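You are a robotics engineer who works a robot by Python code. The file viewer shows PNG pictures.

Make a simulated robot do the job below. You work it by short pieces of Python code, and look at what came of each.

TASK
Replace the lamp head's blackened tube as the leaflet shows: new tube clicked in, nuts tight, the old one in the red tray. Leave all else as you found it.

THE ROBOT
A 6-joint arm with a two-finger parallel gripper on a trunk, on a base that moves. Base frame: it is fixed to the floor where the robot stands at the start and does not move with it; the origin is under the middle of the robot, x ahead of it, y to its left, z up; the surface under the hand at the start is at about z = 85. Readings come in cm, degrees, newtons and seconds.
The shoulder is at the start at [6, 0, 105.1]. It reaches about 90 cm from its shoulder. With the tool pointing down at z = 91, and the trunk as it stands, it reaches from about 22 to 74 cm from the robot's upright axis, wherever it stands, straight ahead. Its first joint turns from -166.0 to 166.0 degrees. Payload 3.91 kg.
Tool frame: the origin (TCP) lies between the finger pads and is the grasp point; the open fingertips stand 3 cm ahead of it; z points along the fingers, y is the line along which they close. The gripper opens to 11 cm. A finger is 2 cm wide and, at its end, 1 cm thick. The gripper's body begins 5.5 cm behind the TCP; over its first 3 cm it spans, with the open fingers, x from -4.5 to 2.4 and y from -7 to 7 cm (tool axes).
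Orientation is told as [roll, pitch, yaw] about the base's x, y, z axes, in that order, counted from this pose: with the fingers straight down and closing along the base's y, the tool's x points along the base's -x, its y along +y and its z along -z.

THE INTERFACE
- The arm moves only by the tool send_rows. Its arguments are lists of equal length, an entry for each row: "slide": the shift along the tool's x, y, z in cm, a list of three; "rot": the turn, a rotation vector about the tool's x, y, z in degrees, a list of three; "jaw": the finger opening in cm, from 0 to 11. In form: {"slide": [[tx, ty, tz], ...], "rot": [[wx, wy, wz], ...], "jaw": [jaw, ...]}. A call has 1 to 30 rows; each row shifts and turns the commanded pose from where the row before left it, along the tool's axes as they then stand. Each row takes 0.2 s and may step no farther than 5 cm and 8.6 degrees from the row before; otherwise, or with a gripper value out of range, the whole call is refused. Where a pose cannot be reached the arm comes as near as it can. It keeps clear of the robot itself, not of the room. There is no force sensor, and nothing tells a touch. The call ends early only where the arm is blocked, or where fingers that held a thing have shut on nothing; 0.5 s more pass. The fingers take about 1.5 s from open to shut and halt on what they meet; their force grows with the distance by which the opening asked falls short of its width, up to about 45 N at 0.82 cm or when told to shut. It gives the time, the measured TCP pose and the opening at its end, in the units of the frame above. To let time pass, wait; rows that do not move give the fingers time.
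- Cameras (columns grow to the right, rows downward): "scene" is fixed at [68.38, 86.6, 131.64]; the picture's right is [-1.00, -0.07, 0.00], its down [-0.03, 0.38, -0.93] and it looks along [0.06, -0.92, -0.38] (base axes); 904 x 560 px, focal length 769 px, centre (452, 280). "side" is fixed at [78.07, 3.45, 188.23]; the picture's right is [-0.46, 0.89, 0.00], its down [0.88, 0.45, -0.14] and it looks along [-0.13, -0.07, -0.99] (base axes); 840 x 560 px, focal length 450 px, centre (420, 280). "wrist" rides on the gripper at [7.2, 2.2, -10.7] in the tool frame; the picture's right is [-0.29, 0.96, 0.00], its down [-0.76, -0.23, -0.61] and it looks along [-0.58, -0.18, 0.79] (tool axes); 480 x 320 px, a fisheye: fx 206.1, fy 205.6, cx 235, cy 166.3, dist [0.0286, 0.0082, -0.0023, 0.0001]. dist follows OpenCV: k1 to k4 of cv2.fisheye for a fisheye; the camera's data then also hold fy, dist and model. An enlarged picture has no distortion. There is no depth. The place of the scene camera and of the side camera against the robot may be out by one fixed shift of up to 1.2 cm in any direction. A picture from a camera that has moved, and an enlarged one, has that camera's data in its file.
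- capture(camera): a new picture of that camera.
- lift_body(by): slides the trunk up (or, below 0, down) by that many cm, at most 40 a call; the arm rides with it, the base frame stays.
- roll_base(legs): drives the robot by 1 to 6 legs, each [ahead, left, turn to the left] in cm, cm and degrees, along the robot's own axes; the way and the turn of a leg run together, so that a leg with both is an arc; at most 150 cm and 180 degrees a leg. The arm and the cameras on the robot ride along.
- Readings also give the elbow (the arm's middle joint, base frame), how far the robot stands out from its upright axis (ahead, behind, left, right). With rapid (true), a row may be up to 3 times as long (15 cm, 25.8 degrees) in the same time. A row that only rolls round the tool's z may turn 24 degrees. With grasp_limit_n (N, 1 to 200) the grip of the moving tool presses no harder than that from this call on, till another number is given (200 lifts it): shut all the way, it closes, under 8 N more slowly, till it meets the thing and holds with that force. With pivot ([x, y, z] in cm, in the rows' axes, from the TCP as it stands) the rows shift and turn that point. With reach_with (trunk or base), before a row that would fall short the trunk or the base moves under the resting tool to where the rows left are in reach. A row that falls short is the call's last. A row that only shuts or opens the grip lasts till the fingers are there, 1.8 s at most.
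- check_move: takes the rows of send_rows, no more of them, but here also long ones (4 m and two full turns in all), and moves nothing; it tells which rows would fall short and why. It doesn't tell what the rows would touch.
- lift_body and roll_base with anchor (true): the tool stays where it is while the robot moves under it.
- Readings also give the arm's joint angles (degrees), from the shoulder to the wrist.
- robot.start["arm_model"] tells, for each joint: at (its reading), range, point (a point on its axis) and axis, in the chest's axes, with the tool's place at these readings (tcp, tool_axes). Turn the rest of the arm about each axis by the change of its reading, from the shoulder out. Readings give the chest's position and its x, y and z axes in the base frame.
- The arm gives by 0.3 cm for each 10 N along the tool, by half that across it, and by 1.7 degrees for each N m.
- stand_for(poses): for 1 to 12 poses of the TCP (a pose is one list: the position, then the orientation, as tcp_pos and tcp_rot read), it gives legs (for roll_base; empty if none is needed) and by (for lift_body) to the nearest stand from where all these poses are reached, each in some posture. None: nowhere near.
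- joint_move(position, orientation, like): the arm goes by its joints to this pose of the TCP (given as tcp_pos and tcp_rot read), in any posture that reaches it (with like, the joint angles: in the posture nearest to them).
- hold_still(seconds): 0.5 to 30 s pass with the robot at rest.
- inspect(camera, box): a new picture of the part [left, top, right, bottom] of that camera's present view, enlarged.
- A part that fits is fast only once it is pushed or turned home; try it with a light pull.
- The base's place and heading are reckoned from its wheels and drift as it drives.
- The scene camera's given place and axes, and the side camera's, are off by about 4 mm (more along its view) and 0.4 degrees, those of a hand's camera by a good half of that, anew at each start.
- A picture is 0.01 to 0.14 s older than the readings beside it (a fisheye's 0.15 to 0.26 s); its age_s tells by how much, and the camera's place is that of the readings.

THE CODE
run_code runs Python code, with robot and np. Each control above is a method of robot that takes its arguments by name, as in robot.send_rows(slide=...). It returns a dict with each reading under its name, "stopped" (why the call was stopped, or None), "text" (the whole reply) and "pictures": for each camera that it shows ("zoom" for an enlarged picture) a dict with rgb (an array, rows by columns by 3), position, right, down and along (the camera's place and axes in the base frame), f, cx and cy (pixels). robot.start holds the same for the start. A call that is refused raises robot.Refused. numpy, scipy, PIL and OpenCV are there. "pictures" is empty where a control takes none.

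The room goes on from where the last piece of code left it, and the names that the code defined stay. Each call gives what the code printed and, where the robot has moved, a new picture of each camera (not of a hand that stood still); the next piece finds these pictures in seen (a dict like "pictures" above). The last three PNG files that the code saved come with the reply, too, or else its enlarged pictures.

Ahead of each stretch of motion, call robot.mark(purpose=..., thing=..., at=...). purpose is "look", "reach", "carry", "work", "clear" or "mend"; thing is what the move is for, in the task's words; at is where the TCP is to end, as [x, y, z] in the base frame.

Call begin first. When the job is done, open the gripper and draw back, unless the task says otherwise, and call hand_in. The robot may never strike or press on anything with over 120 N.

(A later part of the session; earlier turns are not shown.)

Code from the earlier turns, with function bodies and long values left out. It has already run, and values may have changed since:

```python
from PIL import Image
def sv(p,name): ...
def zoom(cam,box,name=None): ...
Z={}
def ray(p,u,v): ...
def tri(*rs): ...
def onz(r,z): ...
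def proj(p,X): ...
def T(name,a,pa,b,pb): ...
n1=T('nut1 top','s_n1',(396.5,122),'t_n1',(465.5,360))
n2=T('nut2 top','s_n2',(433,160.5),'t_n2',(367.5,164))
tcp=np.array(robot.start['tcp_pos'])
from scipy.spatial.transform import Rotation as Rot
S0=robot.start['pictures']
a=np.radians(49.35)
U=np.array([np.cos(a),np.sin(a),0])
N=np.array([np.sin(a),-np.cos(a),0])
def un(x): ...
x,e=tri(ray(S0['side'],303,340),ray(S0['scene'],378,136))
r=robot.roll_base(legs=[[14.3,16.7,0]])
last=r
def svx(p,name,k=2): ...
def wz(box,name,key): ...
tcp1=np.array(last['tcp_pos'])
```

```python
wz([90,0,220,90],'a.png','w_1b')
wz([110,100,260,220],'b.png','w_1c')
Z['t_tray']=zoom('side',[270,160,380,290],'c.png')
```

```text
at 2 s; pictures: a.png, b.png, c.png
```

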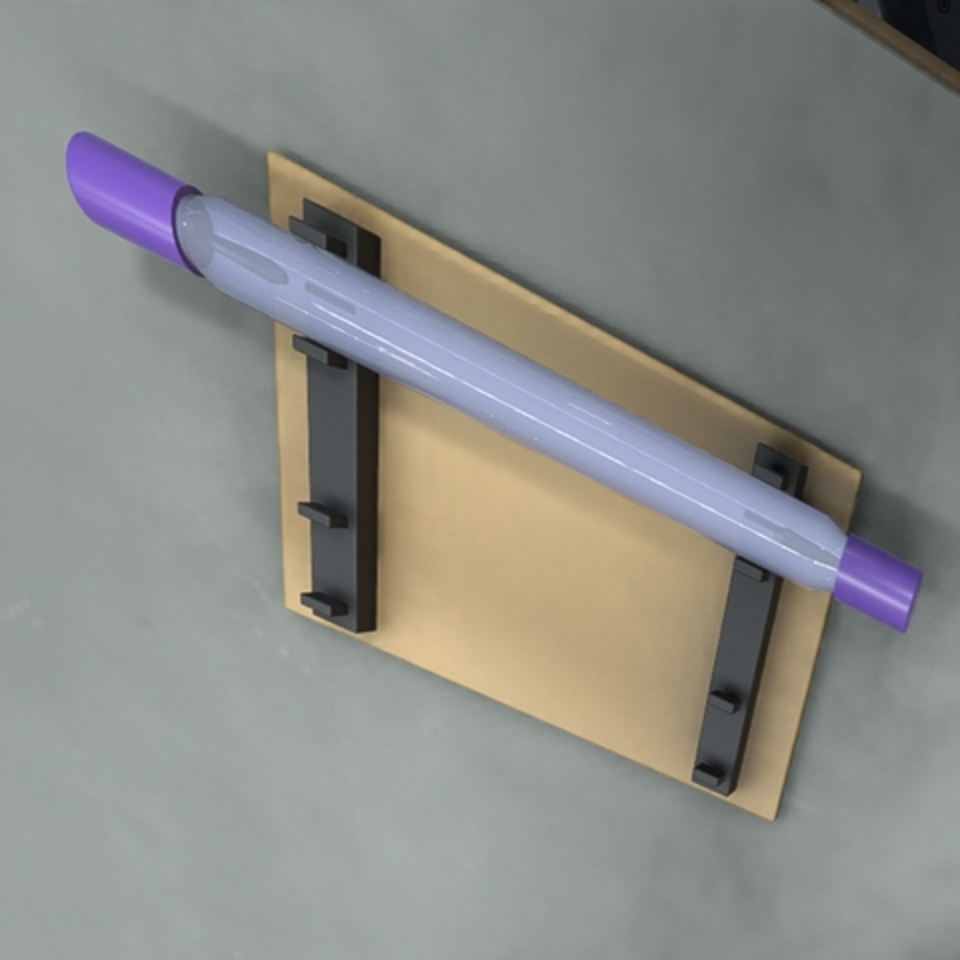

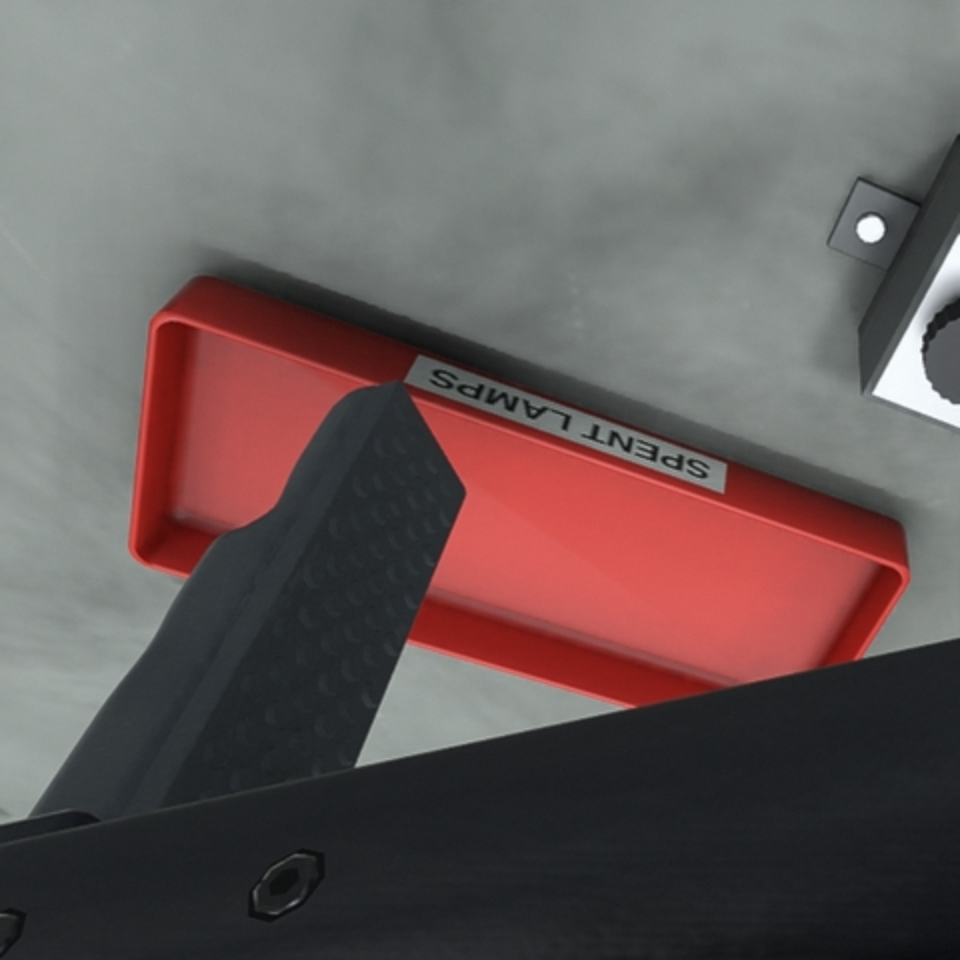

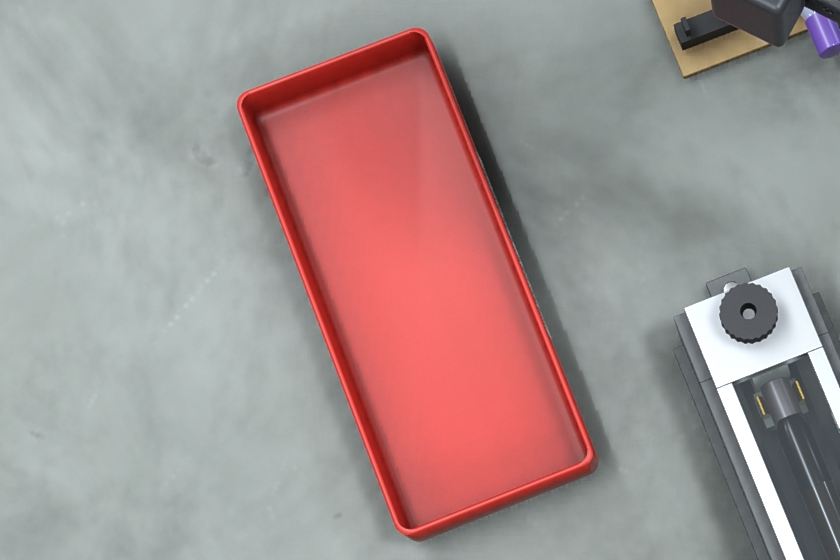

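```python
from scipy.optimize import least_squares
R0=np.diag([-1.,1,-1])
def Rof(rpy): return Rot.from_euler('xyz',rpy,degrees=True).as_matrix()@R0
Z['w_0']=dict(Z['w_0']);
for k in('w_0','s_g0','t_g0'):
    Z[k]=dict(Z[k]);Z[k]['tcp']=tcp;Z[k]['rot']=np.array(robot.start['tcp_rot']);Z[k]['old']=True
for k in('s_g1','t_g1'):
    Z[k]=dict(Z[k]);Z[k]['tcp']=tcp1;Z[k]['rot']=np.array(last['tcp_rot'])
OBS={
'n1':[('s_n1',396.5,122),('t_n1',465.5,360)],
'n2':[('s_n2',433,160.5),('t_n2',367.5,164),('w_1',311,559)],
'c1':[('s_n1',443,279),('t_n1',558,376)],
'c2':[('s_n1',223,176),('t_n1',406,438)],
'c3':[('s_n2',582,236),('t_n2',424,102),('w_1',290,320)],
'c4':[('t_n2',278,159),('w_1',129,617)],
'cs1':[('s_n1',611,195),('t_n1',509,257)],
'cs2':[('s_n2',466,295),('t_n2',470,213),('w_1',541,428)],
'cs3':[('s_n2',254,222),('t_n2',324,271),('w_1',362,706)],
'bc1':[('s_n1',469,335),('t_n1',571,370)],
'bc2':[('s_n1',200,207),('t_n1',390,444)],
'bc3':[('s_n2',604,279),('t_n2',440,103),('w_1',304,259)],
'tab1':[('s_n1',293,521),('t_n1',524,449)],
'tab2':[('s_n1',207,477),('t_n1',467,472)],
'tab3':[('t_n2',364,103),('w_1',105,248)],
'tab4':[('t_n2',308,124),('w_1',52,358)],
'b1':[('s_tube',463,459),('t_tube',587,420),('w_0',331,276),('w_1b',862,473)],
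'b2':[('s_tube',90,342),('t_tube',372,501),('w_0',241,408),('w_1b',773,820)],
'b3':[('s_tube',736,281),('t_tube',458,118),('w_0',120,159.5),('w_1b',267,151)],
'b4':[('t_tube',245,198),('w_0',54.5,325),('w_1b',286,608)],
}
# points fixed in the tool frame
TOBS=[('s_g1',(0,6.4,3),480,538),('s_g1',(0,-5.5,3),378,397.5),('s_g0',(0,6.4,3),423,490),('s_g0',(0,-5.5,3),327,414.5),
('t_g1',(-1,5.5,3),526,474),('t_g1',(-1,-5.5,3),210,317),('t_g0',(-1,5.5,3),558,493),('t_g0',(-1,-5.5,3),264,352),
('w_1',(1,5.5,3),787,178),('w_1c',(1,-5.5,3),401,379),('w_1c',(-1,-5.5,3),467,493)]
LEVEL=[['c1','c2','c3','c4','cs1','cs2','cs3'],['n1','n2'],['bc1','bc2','bc3'],['tab1','tab2','tab3','tab4'],['b1','b2','b3','b4']]
def corr(key,P):
    p=dict(Z[key]) if isinstance(key,str) else dict(key[1]); c=key[0]
    if c=='s': dt=P[0:3];dR=Rot.from_rotvec(np.radians(P[3:6])).as_matrix()
    elif c=='t': dt=P[6:9];dR=Rot.from_rotvec(np.radians(P[9:12])).as_matrix()
    else:
        R=Rof(p['rot']);dt=R@P[12:15];dR=Rot.from_rotvec(np.radians(R@P[15:18])).as_matrix()
        if p.get('old'): dt=dt+P[18:21]
    p['position']=np.array(p['position'])+dt
    for k in('right','down','along'):p[k]=dR@np.array(p[k])
    return p
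def BA(verbose=True):
    global CP,PT
    names=list(OBS)
    X0=np.concatenate([tri(*[ray(Z[k],u,v) for k,u,v in OBS[n]])[0] for n in names])
    def res(x,lab=None):
        P=x[:21];X=dict(zip(names,x[21:].reshape(-1,3)));r=[];C={}
        def one(k,Xw,u,v,s,l):
            if k not in C:C[k]=corr(k,P)
            o,d=ray(C[k],u,v);e=Xw-o;e=e-d*(e@d);r.extend(e/s)
            if lab is not None:lab.append((l,k,np.linalg.norm(e)))
        for n in names:
            for k,u,v in OBS[n]: one(k,X[n],u,v,0.04,n)
        for k,t,u,v in TOBS:
            Xw=Z[k]['tcp']+Rof(Z[k]['rot'])@np.array(t)+(P[18:21] if Z[k].get('old') else 0)
            one(k,Xw,u,v,0.04 if k[0]=='w' else 0.08,str(t))
        for L in LEVEL:
            z=np.array([X[n][2] for n in L]);r.extend((z-z.mean())/0.02)
        r.extend(P/np.array([.8]*3+[.4]*3+[.8]*3+[.4]*3+[.25]*3+[.25]*3+[.3,.3,.03]))
        return np.array(r)
    s=least_squares(res,np.concatenate([np.zeros(21),X0]),loss='soft_l1',f_scale=2)
    CP=s.x[:21];PT=dict(zip(names,s.x[21:].reshape(-1,3)))
    lab=[];res(s.x,lab)
    print(CP.reshape(-1,3));print([(a,b,round(c,2)) for a,b,c in lab if c>0.06])
    if verbose:
        for n in names:print(n,PT[n],un(PT[n]))
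BA()
```

```text
[[ 0.804 -0.515 -0.301]
 [-0.444 -0.286  0.058]
 [-0.019 -0.221 -0.742]
 [ 0.304  0.341  0.08 ]
 [-0.542 -0.073  0.287]
 [ 0.054 -0.038 -0.098]
 [ 0.171 -0.166  0.004]]
[('(0, 6.4, 3)', 's_g0', np.float64(0.06)), ('(-1, 5.5, 3)', 't_g1', np.float64(0.1)), ('(-1, -5.5, 3)', 't_g1', np.float64(0.12)), ('(-1, 5.5, 3)', 't_g0', np.float64(0.09))]
n1 [74.765  8.848 91.976] [55.418 50.96  91.976]
n2 [ 57.734 -11.074  91.973] [29.208 51.017 91.973]
c1 [73.704 12.101 90.477] [57.194 48.036 90.477]
c2 [78.108  8.308 90.474] [57.186 53.848 90.474]
c3 [ 54.394 -10.532  90.473] [27.444 48.13  90.473]
c4 [ 58.784 -14.288  90.476] [27.453 53.907 90.476]
cs1 [70.753  8.672 90.477] [52.671 48.031 90.477]
cs2 [57.321 -7.098 90.472] [31.955 48.113 90.472]
cs3 [ 61.7   -10.841  90.479] [31.968 53.875 90.479]
bc1 [73.234 12.507 89.583] [57.196 47.416 89.583]
bc2 [78.582  7.94  89.587] [57.215 54.447 89.587]
bc3 [ 53.904 -10.113  89.585] [27.442 47.485 89.585]
tab1 [76.455 12.62  85.604] [59.38  49.786 85.604]
tab2 [78.192 11.134 85.6  ] [59.384 52.072 85.6  ]
tab3 [ 54.311 -13.29   85.601] [25.297 49.863 85.601]
tab4 [ 56.03  -14.792  85.599] [25.278 52.146 85.599]
b1 [ 38.847 -14.909  85.63 ] [13.995 39.186 85.63 ]
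b2 [ 46.295 -21.323  85.639] [13.981 49.015 85.639]
b3 [ 29.225 -26.161  85.644] [-0.811 39.216 85.644]
b4 [ 36.708 -32.564  85.634] [-0.794 49.064 85.634]
at 2 s; pictures: none, as the robot has not moved
```

```python
cmd={'p':np.array(last['tcp_pos'],float),'yaw':last['tcp_rot'][2],'jaw':11.0}
def Ry_(yaw): return Rof([0,0,yaw])
def plan(wps,v=3.0,w=8.4):
    # wps: list of (pos,yaw,jaw[,v]); returns absolute rows
    rows=[];p=cmd['p'].copy();y=cmd['yaw'];j=cmd['jaw']
    for wp in wps:
        p2=p if wp[0] is None else np.array(wp[0],float);y2=y if wp[1] is None else wp[1];j2=j if wp[2] is None else wp[2]
        vv=wp[3] if len(wp)>3 else v
        d=np.linalg.norm(p2-p);ww=w if d>1e-9 else 23.9
        if len(wp)>4: ww=wp[4]
        n=max(1,int(np.ceil(d/vv-1e-9)),int(np.ceil(abs(y2-y)/ww-1e-9)))
        for i in range(1,n+1):
            rows.append((p+(p2-p)*i/n,y+(y2-y)*i/n,j2))
        p,y,j=p2,y2,j2
    return rows
def rel(rows):
    p=cmd['p'].copy();y=cmd['yaw'];S=[];W=[];J=[]
    for p2,y2,j2 in rows:
        S.append([float(t) for t in Ry_(y).T@(p2-p)]);W.append([0.,0.,float(-(y2-y))]);J.append(float(j2));p,y=p2,y2
    return dict(slide=S,rot=W,jaw=J)
def show(r):
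    print('t',r['time_s'],'tcp',r['tcp_pos'],r['tcp_rot'],'w',r['width'],'j',r['joint angles'],'stop',r['stopped'],'| cmd',cmd['p'],round(cmd['yaw'],2),'err',np.array(r['tcp_pos'])-cmd['p'],round((r['tcp_rot'][2]-cmd['yaw']+180)%360-180,2))
def run(rows,**kw):
    global last
    for i in range(0,len(rows),30):
        ch=rows[i:i+30]
        r=robot.send_rows(**rel(ch),**kw);last=r
        cmd['p'],cmd['yaw'],cmd['jaw']=np.array(ch[-1][0]),ch[-1][1],ch[-1][2]
        show(r)
        if r['stopped']:
            print(r['text']);raise RuntimeError('stopped')
    return r
def go(wps,**kw): return run(plan(wps),**kw)
def chk(rows):
    print(robot.check_move(**rel(rows[:30]))['text'])
N2=PT['n2'].copy();N1=PT['n1'].copy()
tgt=[N2[0],N2[1],96.5]
rows=plan([(tgt,-200,5.0)])
print(len(rows));chk(rows)
robot.mark(purpose="reach",thing="near nut",at=[N2[0],N2[1],93.8])
run(rows)
Z['s_g2']=dict(zoom('scene',[540,230,640,323],'a.png'),tcp=np.array(last['tcp_pos']),rot=np.array(last['tcp_rot']))
_=wz([165,50,305,190],'b.png','w_2')
```

```text
24
every row is in reach
t 7.5 tcp [57.65, -11.2, 96.53] [0.1, -0.1, 160.1] w 5.02 j [36.7, 35.9, 0.0, 84.0, -0.1, 60.1, 163.2] stop None | cmd [ 57.734 -11.074  96.5  ] -200.0 err [-0.084 -0.126  0.03 ] 0.1
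at 8 s; pictures: scene, wrist, side, a.png, b.png
```

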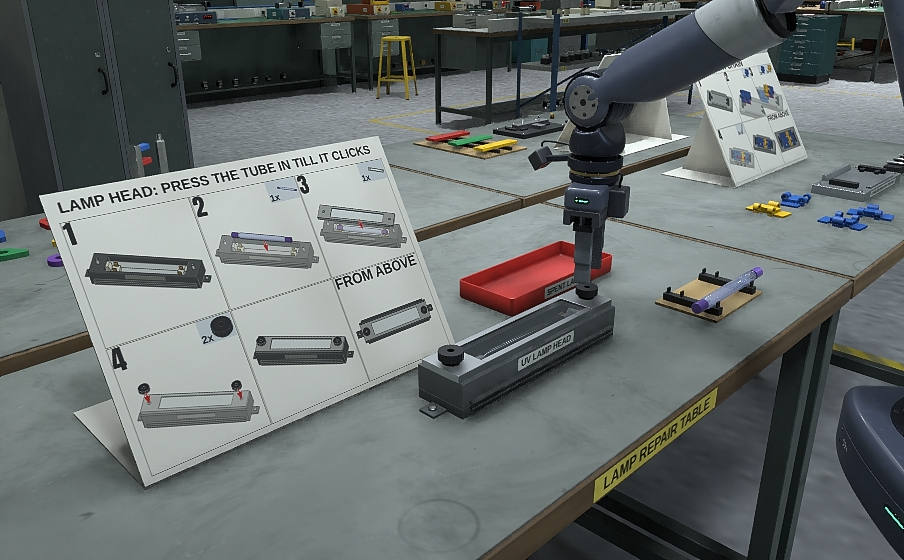

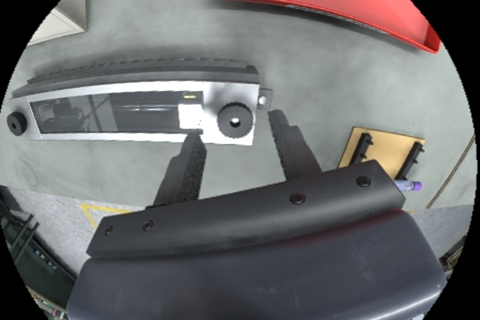

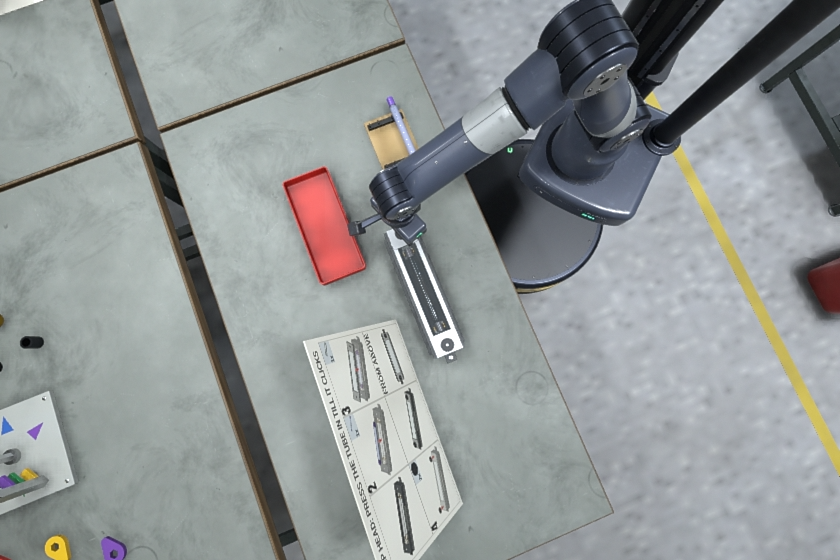

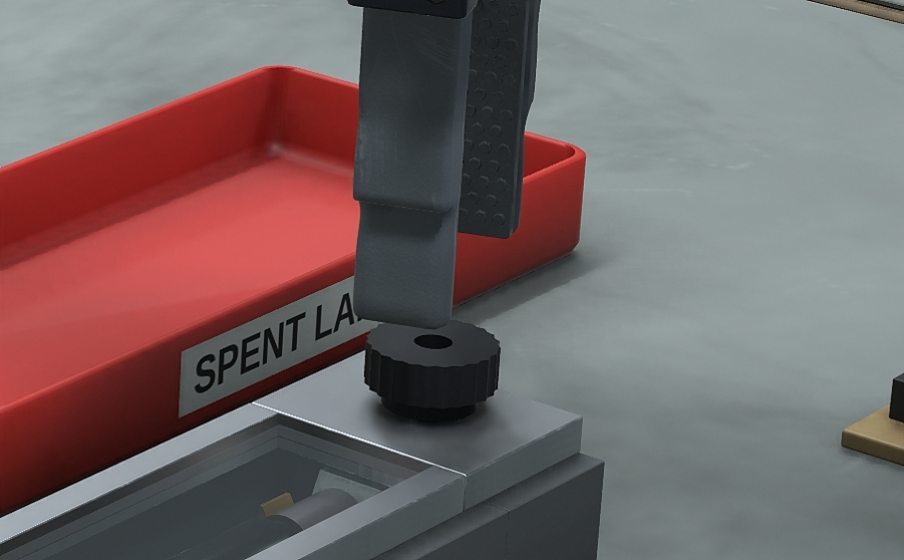

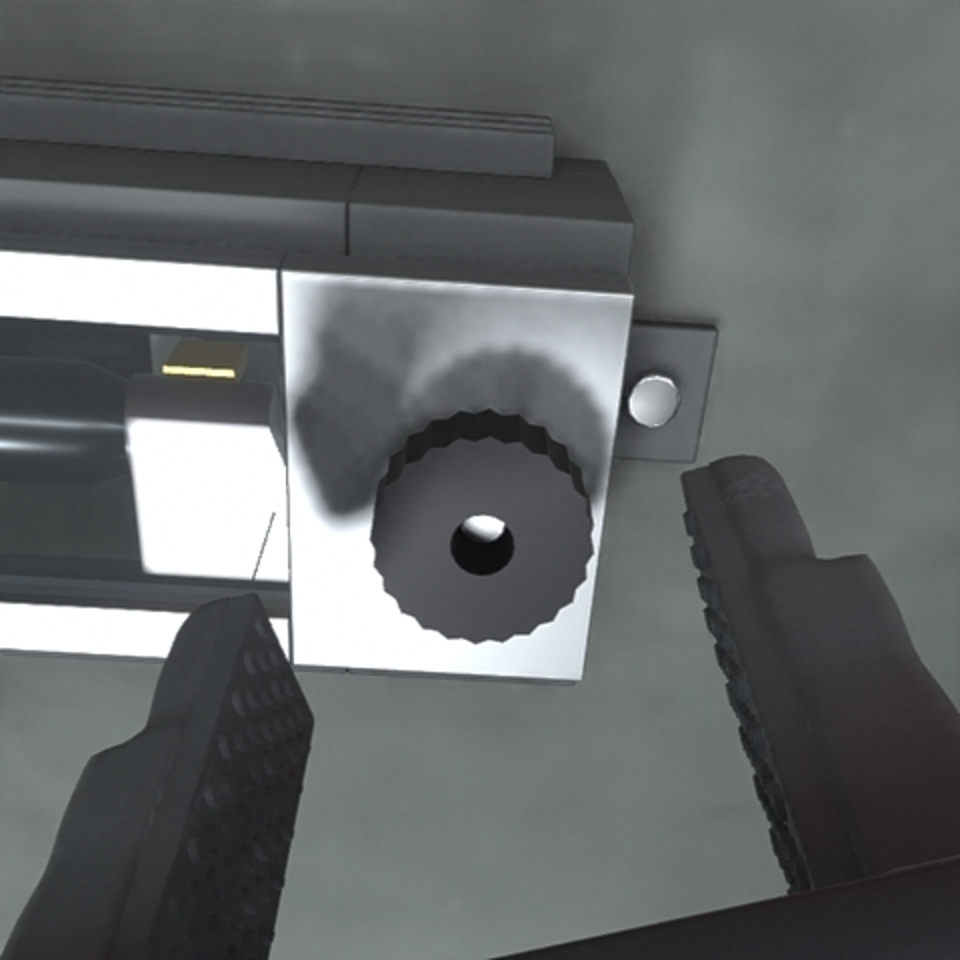

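```python
_=wz([0,80,70,150],'a.png','w_2b')
_=wz([330,110,440,200],'b.png','w_2c')
new={'n2':(482.5,545),'c4':(633,294),'c3':(582,679),'cs3':(281,269),'cs2':(292,664),'tab4':(717,330),'tab3':(696,461)}
for n,(u,v) in new.items():
    print(n,proj(corr('w_2',CP),PT[n]),(u,v));OBS[n].append(('w_2',u,v))
TOBS+=[('w_2',(1,2.51,3),680,474),('w_2',(1,-2.51,3),256,592),('w_2',(-1,-2.51,3),315,719),('s_g2',(0,-3.4,3),398,324),('s_g2',(-1,2.51,3),511,239)]
BA()
```

```text
n2 [462.97 540.18] (482.5, 545)
c4 [615.004 288.493] (633, 294)
c3 [565.487 675.824] (582, 679)
cs3 [259.416 265.661] (281, 269)
cs2 [275.604 659.743] (292, 664)
tab4 [703.388 327.868] (717, 330)
tab3 [679.601 458.267] (696, 461)
[[ 0.715 -0.846 -0.286]
 [-0.344 -0.178  0.086]
 [-0.063 -0.068 -1.107]
 [ 0.132  0.403  0.087]
 [-0.529 -0.109  0.399]
 [ 0.191  0.062 -0.079]
 [ 0.19  -0.144  0.004]]
[('(0, -5.5, 3)', 's_g1', np.float64(0.08)), ('(-1, 5.5, 3)', 't_g1', np.float64(0.1)), ('(-1, -5.5, 3)', 't_g1', np.float64(0.15)), ('(-1, 5.5, 3)', 't_g0', np.float64(0.07)), ('(1, 5.5, 3)', 'w_1', np.float64(0.11)), ('(1, -5.5, 3)', 'w_1c', np.float64(0.06)), ('(-1, -5.5, 3)', 'w_1c', np.float64(0.14)), ('(1, 2.51, 3)', 'w_2', np.float64(0.14)), ('(1, -2.51, 3)', 'w_2', np.float64(0.09)), ('(0, -3.4, 3)', 's_g2', np.float64(0.06)), ('(-1, 2.51, 3)', 's_g2', np.float64(0.09))]
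n1 [74.63   8.698 91.905] [55.216 50.956 91.905]
n2 [ 57.629 -11.185  91.903] [29.055 51.01  91.903]
c1 [73.569 11.934 90.406] [56.98  48.042 90.406]
c2 [77.964  8.159 90.401] [56.978 53.836 90.401]
c3 [ 54.299 -10.649  90.403] [27.293 48.134 90.403]
c4 [ 58.678 -14.387  90.407] [27.31  53.892 90.407]
cs1 [70.625  8.516 90.407] [52.469 48.036 90.407]
cs2 [57.215 -7.217 90.404] [31.796 48.111 90.404]
cs3 [ 61.588 -10.961  90.405] [31.804 53.867 90.405]
bc1 [73.099 12.336 89.512] [56.979 47.424 89.512]
bc2 [78.435  7.79  89.514] [57.006 54.434 89.514]
bc3 [ 53.81  -10.228  89.517] [27.294 47.489 89.517]
tab1 [76.308 12.44  85.523] [59.148 49.791 85.523]
tab2 [78.041 10.96  85.518] [59.155 52.07  85.518]
tab3 [ 54.207 -13.419  85.521] [25.131 49.869 85.521]
tab4 [ 55.94  -14.903  85.517] [25.134 52.15  85.517]
b1 [ 38.771 -15.032  85.579] [13.852 39.209 85.579]
b2 [ 46.205 -21.433  85.584] [13.839 49.018 85.584]
b3 [ 29.161 -26.268  85.597] [-0.933 39.237 85.597]
b4 [ 36.631 -32.664  85.585] [-0.92  49.071 85.585]
at 8 s; pictures: a.png, b.png
```

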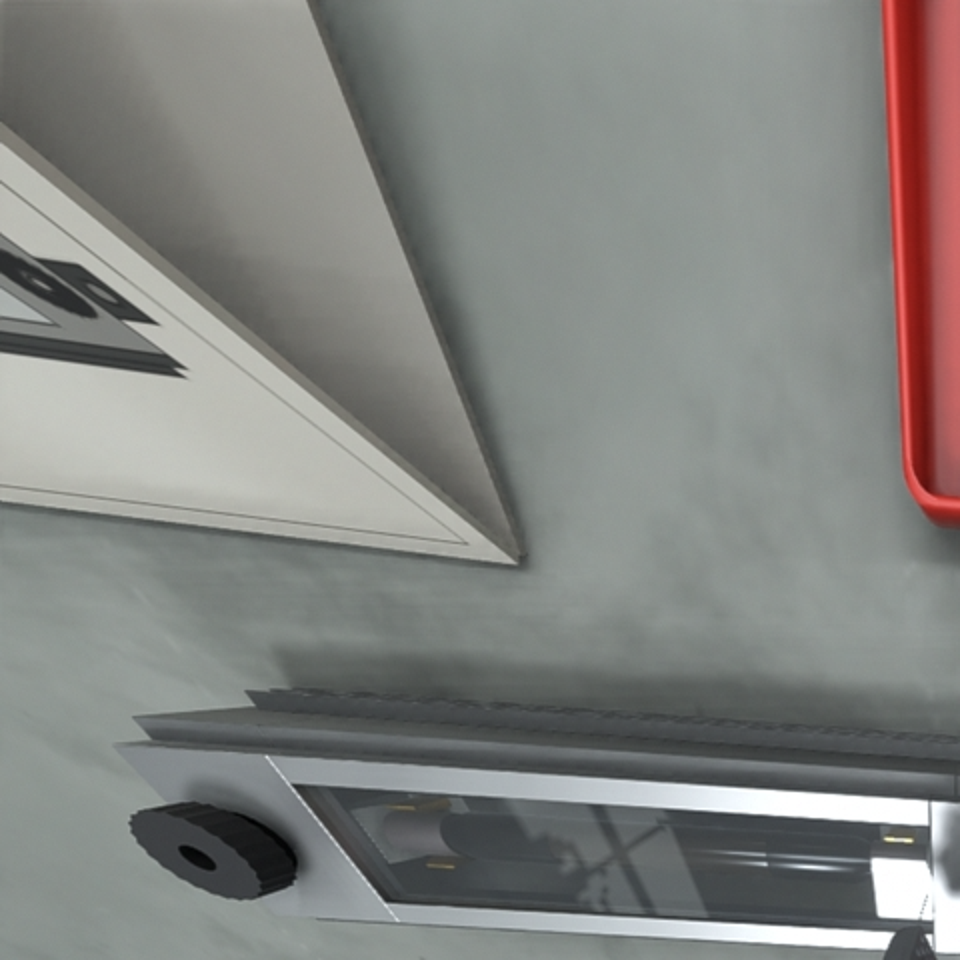

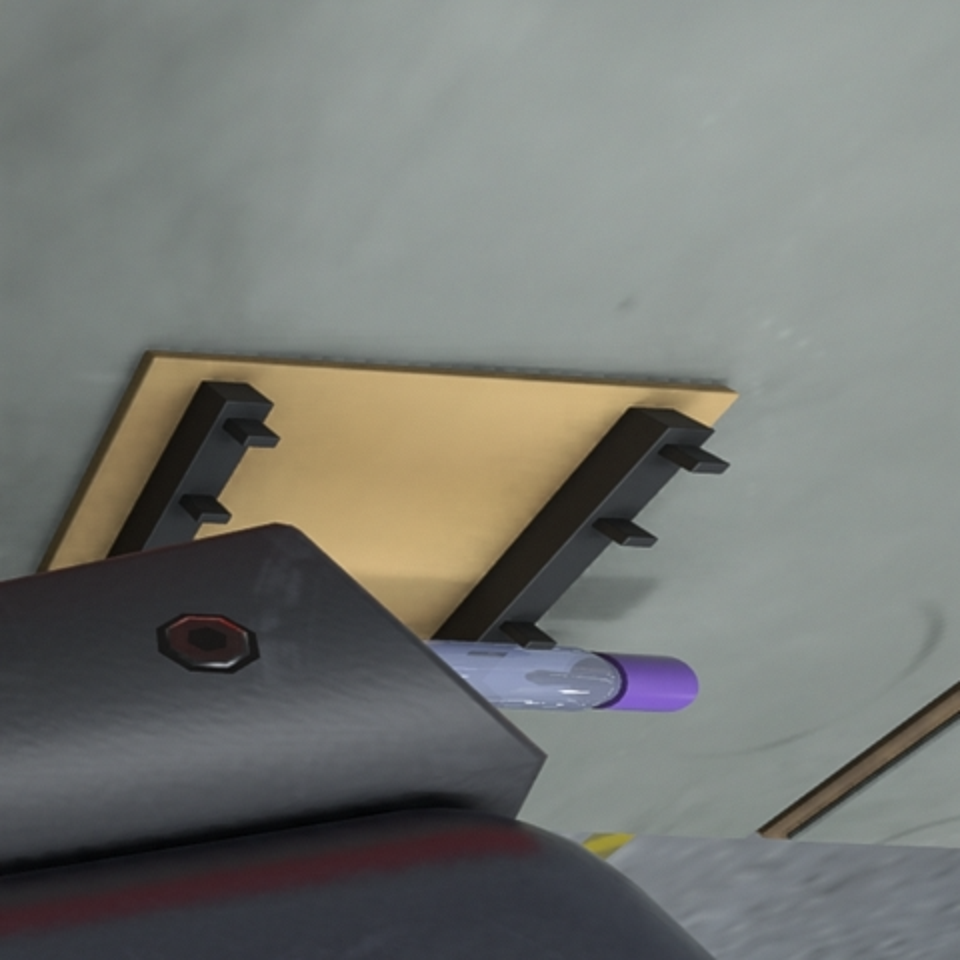

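```python
OBS['n1'].append(('w_2b',197,857));OBS['c2'].append(('w_2b',114,744));OBS['cs1'].append(('w_2b',399,920))
OBS['b2'].append(('w_2c',155,358));OBS['b4'].append(('w_2c',739,394))
def BA(verbose=True):
    global CP,PT,FT
    names=list(OBS)
    X0=np.concatenate([tri(*[ray(Z[k],u,v) for k,u,v in OBS[n]])[0] for n in names])
    def res(x,lab=None):
        P=x[:21];F=x[21:24];X=dict(zip(names,x[24:].reshape(-1,3)));r=[];C={}
        def one(k,Xw,u,v,s,l):
            if k not in C:C[k]=corr(k,P)
            o,d=ray(C[k],u,v);e=Xw-o;e=e-d*(e@d);r.extend(e/s)
            if lab is not None:lab.append((l,k,np.linalg.norm(e)))
        for n in names:
            for k,u,v in OBS[n]: one(k,X[n],u,v,0.04,n)
        for k,t,u,v in TOBS:
            tt=np.array(t)+np.sign(t)*F
            Xw=Z[k]['tcp']+Rof(Z[k]['rot'])@tt+(P[18:21] if Z[k].get('old') else 0)
            one(k,Xw,u,v,0.04 if k[0]=='w' else 0.08,str(t))
        for L in LEVEL:
            z=np.array([X[n][2] for n in L]);r.extend((z-z.mean())/0.02)
        r.extend(P/np.array([.8]*3+[.4]*3+[.8]*3+[.4]*3+[.25]*3+[.25]*3+[.3,.3,.03]));r.extend(F/np.array([.1,.1,.3]))
        return np.array(r)
    s=least_squares(res,np.concatenate([np.zeros(24),X0]),loss='soft_l1',f_scale=2)
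    CP=s.x[:21];FT=s.x[21:24];PT=dict(zip(names,s.x[24:].reshape(-1,3)))
    lab=[];res(s.x,lab)
    print(CP.reshape(-1,3),FT);print([(a,b,round(float(c),2)) for a,b,c in lab if c>0.06])
    if verbose:
        for n in names:print(n,PT[n],un(PT[n]))
BA()
```

```text
[[ 0.883 -0.611 -0.028]
 [-0.357 -0.139  0.025]
 [ 0.06   0.074 -0.602]
 [ 0.087  0.428  0.086]
 [-0.471 -0.128  0.073]
 [ 0.133  0.059 -0.092]
 [ 0.133 -0.211  0.007]] [-0.037  0.071 -0.208]
[('(0, -5.5, 3)', 's_g1', 0.08), ('(0, 6.4, 3)', 's_g0', 0.07), ('(-1, 5.5, 3)', 't_g1', 0.09), ('(-1, -5.5, 3)', 't_g1', 0.1), ('(-1, -5.5, 3)', 't_g0', 0.06), ('(1, 5.5, 3)', 'w_1', 0.17), ('(1, -5.5, 3)', 'w_1c', 0.1), ('(-1, -5.5, 3)', 'w_1c', 0.1), ('(1, 2.51, 3)', 'w_2', 0.07), ('(0, -3.4, 3)', 's_g2', 0.07), ('(-1, 2.51, 3)', 's_g2', 0.07)]
n1 [74.696  8.795 92.118] [55.333 50.943 92.118]
n2 [ 57.641 -11.169  92.111] [29.075 51.008 92.111]
c1 [73.637 12.025 90.602] [57.093 48.035 90.602]
c2 [78.033  8.243 90.596] [57.088 53.834 90.596]
c3 [ 54.296 -10.633  90.6  ] [27.303 48.121 90.6  ]
c4 [ 58.695 -14.389  90.602] [27.319 53.906 90.602]
cs1 [70.697  8.584 90.6  ] [52.567 48.046 90.6  ]
cs2 [57.227 -7.183 90.601] [31.83  48.098 90.601]
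cs3 [ 61.618 -10.944  90.6  ] [31.837 53.879 90.6  ]
bc1 [73.166 12.427 89.707] [57.091 47.415 89.707]
bc2 [78.512  7.868 89.708] [57.115 54.442 89.708]
bc3 [ 53.81 -10.21  89.71] [27.307 47.477 89.71 ]
tab1 [76.38  12.527 85.708] [59.261 49.789 85.708]
tab2 [78.117 11.044 85.703] [59.267 52.073 85.703]
tab3 [ 54.202 -13.418  85.706] [25.129 49.864 85.706]
tab4 [ 55.943 -14.909  85.701] [25.131 52.157 85.701]
b1 [ 38.712 -15.032  85.762] [13.813 39.163 85.762]
b2 [ 46.169 -21.454  85.768] [13.799 49.004 85.768]
b3 [ 29.061 -26.315  85.779] [-1.033 39.191 85.779]
b4 [ 36.558 -32.727  85.767] [-1.015 49.057 85.767]
at 8 s; pictures: none, as the robot has not moved
```

```python
cmd['p']=cmd['p']+np.array([-0.07,-0.1,0.02])  # bookkeeping: bias between my tracked aim and the readings
N2=PT['n2'].copy();N1=PT['n1'].copy()
ZN=93.7
robot.mark(purpose="reach",thing="near nut",at=[N2[0],N2[1],ZN])
go([([N2[0],N2[1],ZN],None,4.2,1.5)])
go([(None,None,0.0)])
Z['s_a']=zoom('scene',[540,260,640,353],'a.png')
robot.mark(purpose="work",thing="near nut",at=[N2[0],N2[1],ZN])
go([(None,-200+119,None)])
Z['s_b']=zoom('scene',[540,260,640,353],'b.png')
_=wz([175,70,295,190],'c.png','w_3')
```

```text
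t 8.4 tcp [57.41, -11.12, 93.61] [0.1, -0.1, 160.1] w 4.15 j [36.8, 38.5, 0.0, 85.6, -0.1, 56.0, 163.1] stop None | cmd [ 57.641 -11.169  93.7  ] -200.0 err [-0.231  0.049 -0.09 ] 0.1
t 9.1 tcp [57.42, -11.12, 93.65] [0.0, -0.2, 160.1] w 2.84 j [36.8, 38.5, 0.0, 85.5, 0.0, 56.1, 163.2] stop None | cmd [ 57.641 -11.169  93.7  ] -200.0 err [-0.221  0.049 -0.05 ] 0.1
t 10.5 tcp [57.69, -11.16, 93.78] [0.1, -0.2, -80.9] w 2.84 j [36.8, 38.4, 0.0, 85.5, -0.1, 55.8, 44.1] stop None | cmd [ 57.641 -11.169  93.7  ] -81.0 err [0.049 0.009 0.08 ] 0.1
at 11 s; pictures: scene, wrist, side, a.png, b.png, c.png
```

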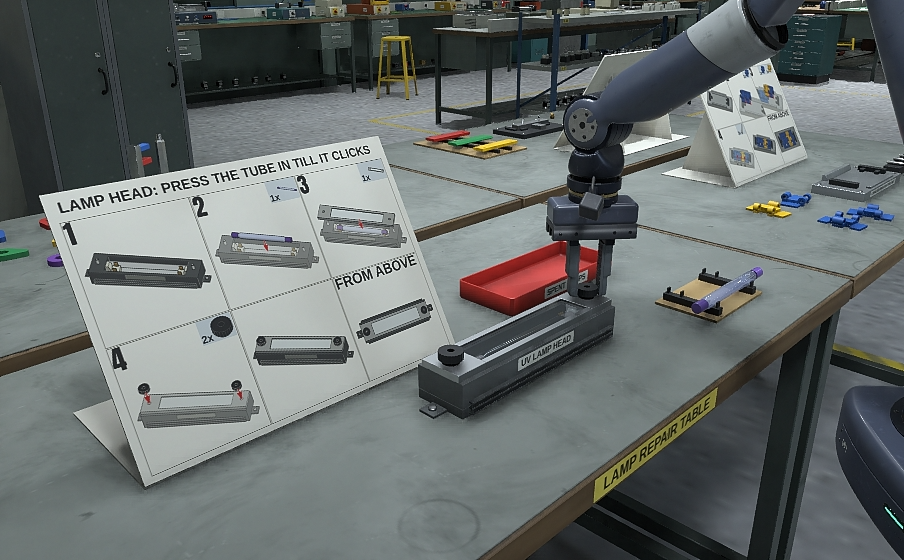

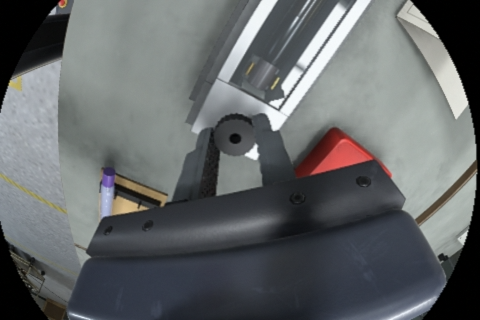

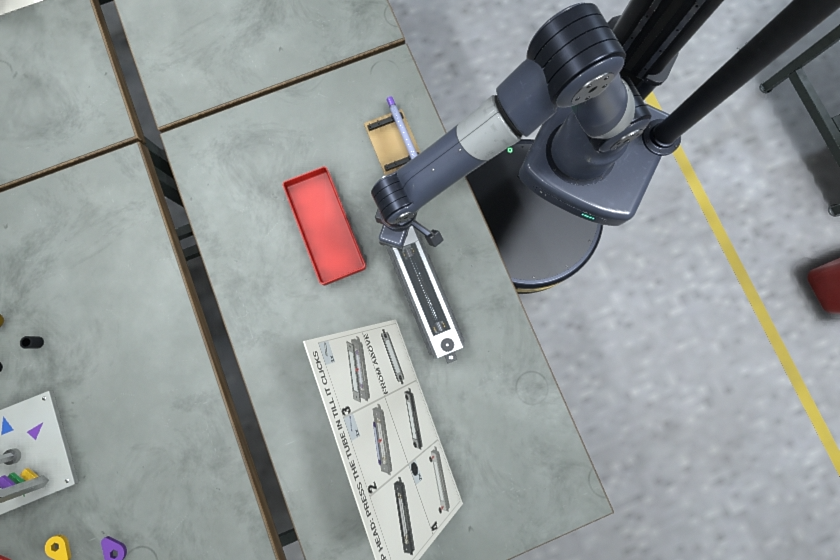

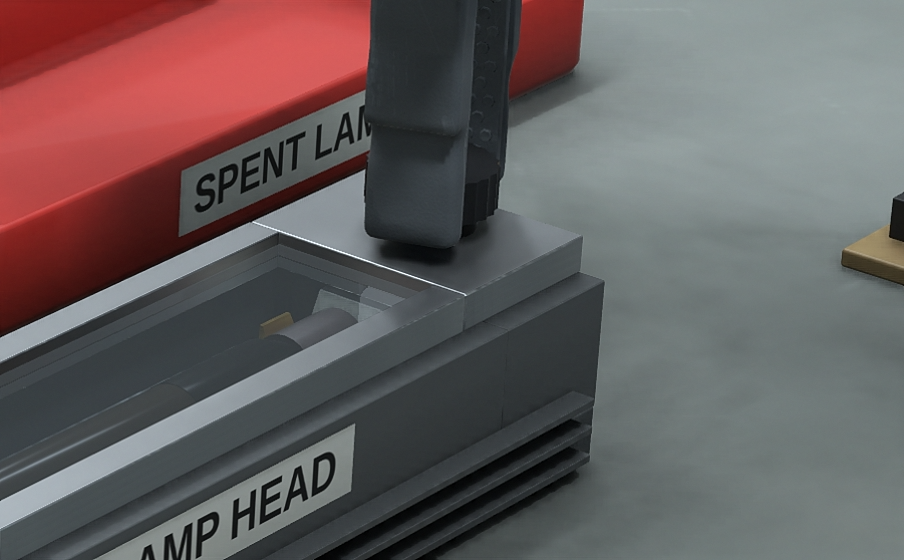

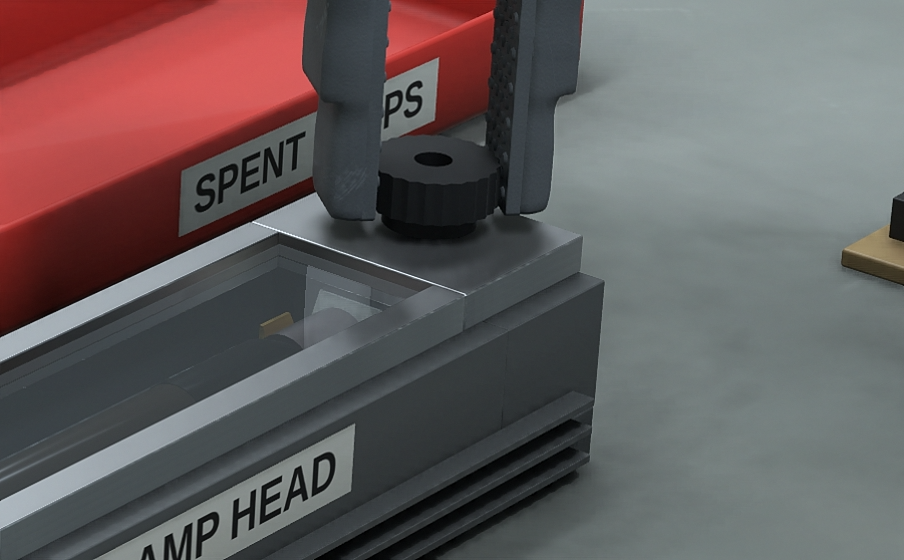

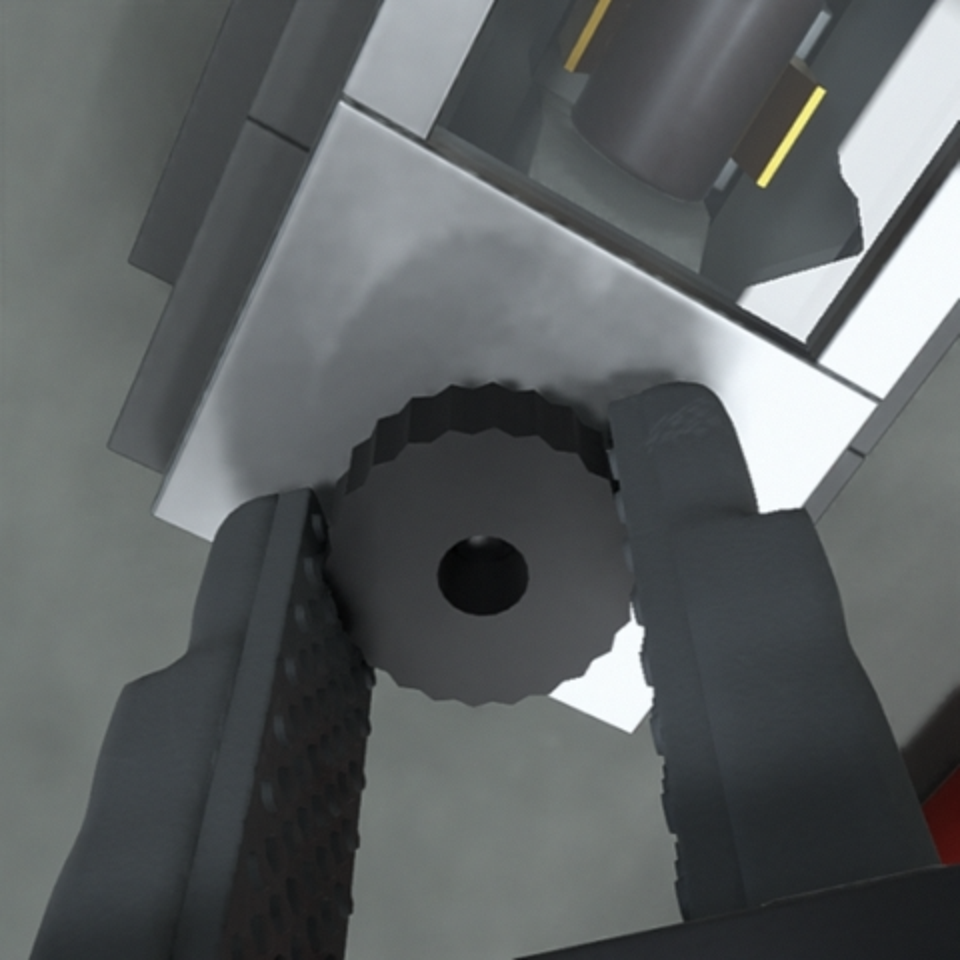

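```python
import cv2
def hole(p,guess,rx=24,ry=16):
    g=np.asarray(p['rgb']).astype(float).mean(2);u,v=int(guess[0]),int(guess[1])
    w=cv2.GaussianBlur(g,(0,0),0.8)[v-ry:v+ry+1,u-rx:u+rx+1]
    lo=np.percentile(w,5);hi=np.percentile(w,65);m=np.clip((hi-w)/(hi-lo)*2-0.5,0,1)
    n,lab,st,ce=cv2.connectedComponentsWithStats((m>0.5).astype(np.uint8))
    i=1+np.argmax(st[1:,4]);mm=m*cv2.dilate((lab==i).astype(np.uint8),np.ones((3,3)))
    yy,xx=np.mgrid[v-ry:v+ry+1,u-rx:u+rx+1]
    return np.array([(mm*xx).sum()/mm.sum()+.5,(mm*yy).sum()/mm.sum()+.5,mm.sum()])
print(hole(Z['s_n2'],(433,160)),hole(Z['s_b'],(433,159)),proj(corr('s_n2',CP),N2)-proj(corr('s_n2',CP),N2+[0,0,1]))
robot.mark(purpose="work",thing="near nut",at=[N2[0],N2[1],ZN+0.25])
go([([N2[0],N2[1],ZN+0.25],-73,None),(None,128,None)])
Z['s_b']=zoom('scene',[540,260,640,353],'b.png')
print(hole(Z['s_b'],(433,156)))
_=wz([175,70,295,190],'c.png','w_4')
```

```text
[433.36  161.046 421.627] [433.616 159.507 420.954] [-2.826 41.382]
t 12.9 tcp [57.51, -11.06, 93.8] [0.0, -0.4, 128.1] w 2.83 j [36.8, 38.5, 0.0, 85.3, 0.1, 56.6, -165.0] stop None | cmd [ 57.641 -11.169  93.95 ] 128.0 err [-0.131  0.109 -0.15 ] 0.1
[435.478 156.538 384.779]
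at 13 s; pictures: scene, wrist, side, b.png, c.png
```

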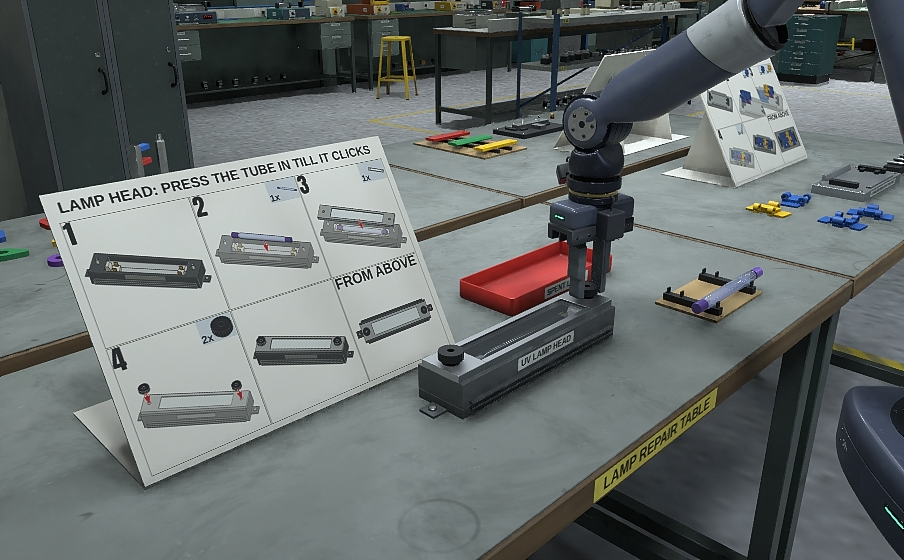

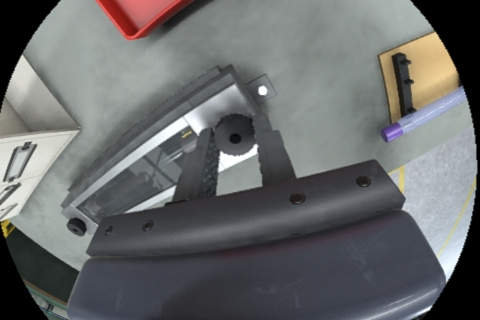

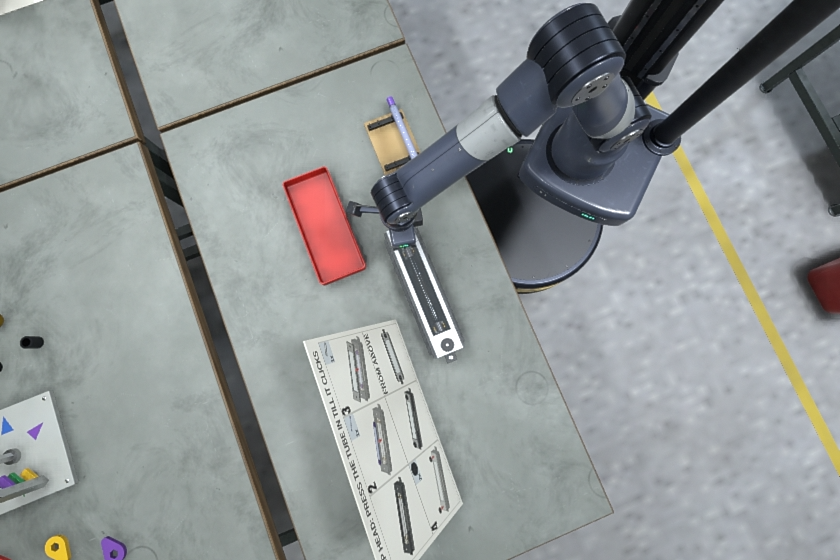

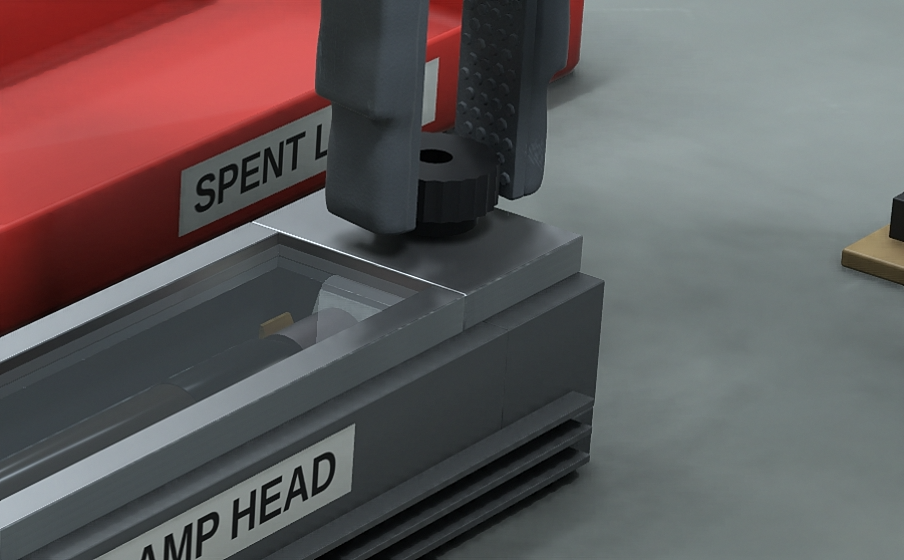

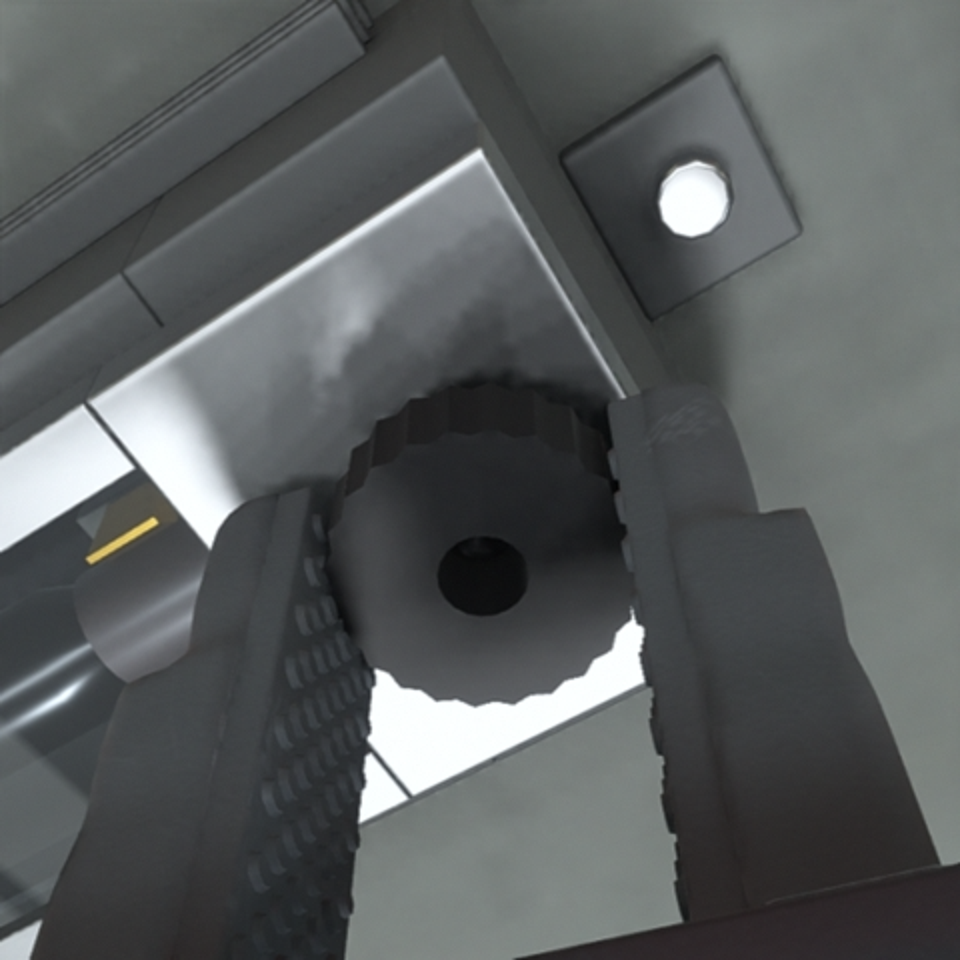

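```python
PITCH=0.125
def unscrew(C,k,y0,y1,box,h0,scale,thing):
    z=ZN+k*PITCH*(y1-y0)/360
    robot.mark(purpose="work",thing=thing,at=[C[0],C[1],z+0.3])
    wps=[]
    if k>0: wps+=[(None,None,3.9),([C[0],C[1],z],cmd['yaw']-8.3,None),(None,y0,None)]
    wps+=[(None,None,0.0)]
    go(wps)
    go([([C[0],C[1],z+0.3],y0+8.3,None),(None,y1,None)])
    p=zoom('scene',box,'b.png');ex=(k+1)*PITCH*(y1-y0)/360
    h=hole(p,(h0[0]+4,h0[1]-ex*scale-2),rx=18)
    rise=(h0[1]-h[1])/scale
    print('stroke',k,'hole',h,'rise',round(rise,3),'expected',round(ex,3))
    return rise-ex
for k in (1,2):
    d=unscrew(N2,k,-200,128,[540,260,640,353],(433.4,161.05),41.4,"near nut")
    if abs(d)>0.06:break
_=wz([175,70,295,190],'c.png','w_5')
```

```text
t 17.5 tcp [57.44, -10.98, 93.76] [0.1, -0.3, 159.8] w 2.83 j [36.6, 38.3, 0.0, 85.6, -0.3, 56.3, 163.7] stop None | cmd [ 57.641 -11.169  93.814] -200.0 err [-0.201  0.189 -0.054] -0.2
t 20.9 tcp [57.59, -10.97, 93.92] [-0.1, -0.1, 128.2] w 2.83 j [36.7, 38.1, 0.0, 85.6, 0.1, 56.4, -164.9] stop None | cmd [ 57.641 -11.169  94.114] 128.0 err [-0.051  0.199 -0.194] 0.2
stroke 1 hole [436.702 151.938 355.577] rise 0.22 expected 0.228
t 25.5 tcp [57.5, -11.1, 93.87] [0.3, -0.3, 160.0] w 2.84 j [36.6, 38.2, 0.0, 85.6, -0.3, 56.3, 163.5] stop None | cmd [ 57.641 -11.169  93.928] -200.0 err [-0.141  0.069 -0.058] 0.0
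t 29.0 tcp [57.53, -11.11, 93.99] [-0.1, -0.2, 128.0] w 2.83 j [36.8, 38.2, 0.0, 85.4, 0.2, 56.6, -164.9] stop None | cmd [ 57.641 -11.169  94.228] 128.0 err [-0.111  0.059 -0.238] 0.0
stroke 2 hole [436.514 147.136 363.994] rise 0.336 expected 0.342
at 29 s; pictures: scene, wrist, side, b.png, c.png
```

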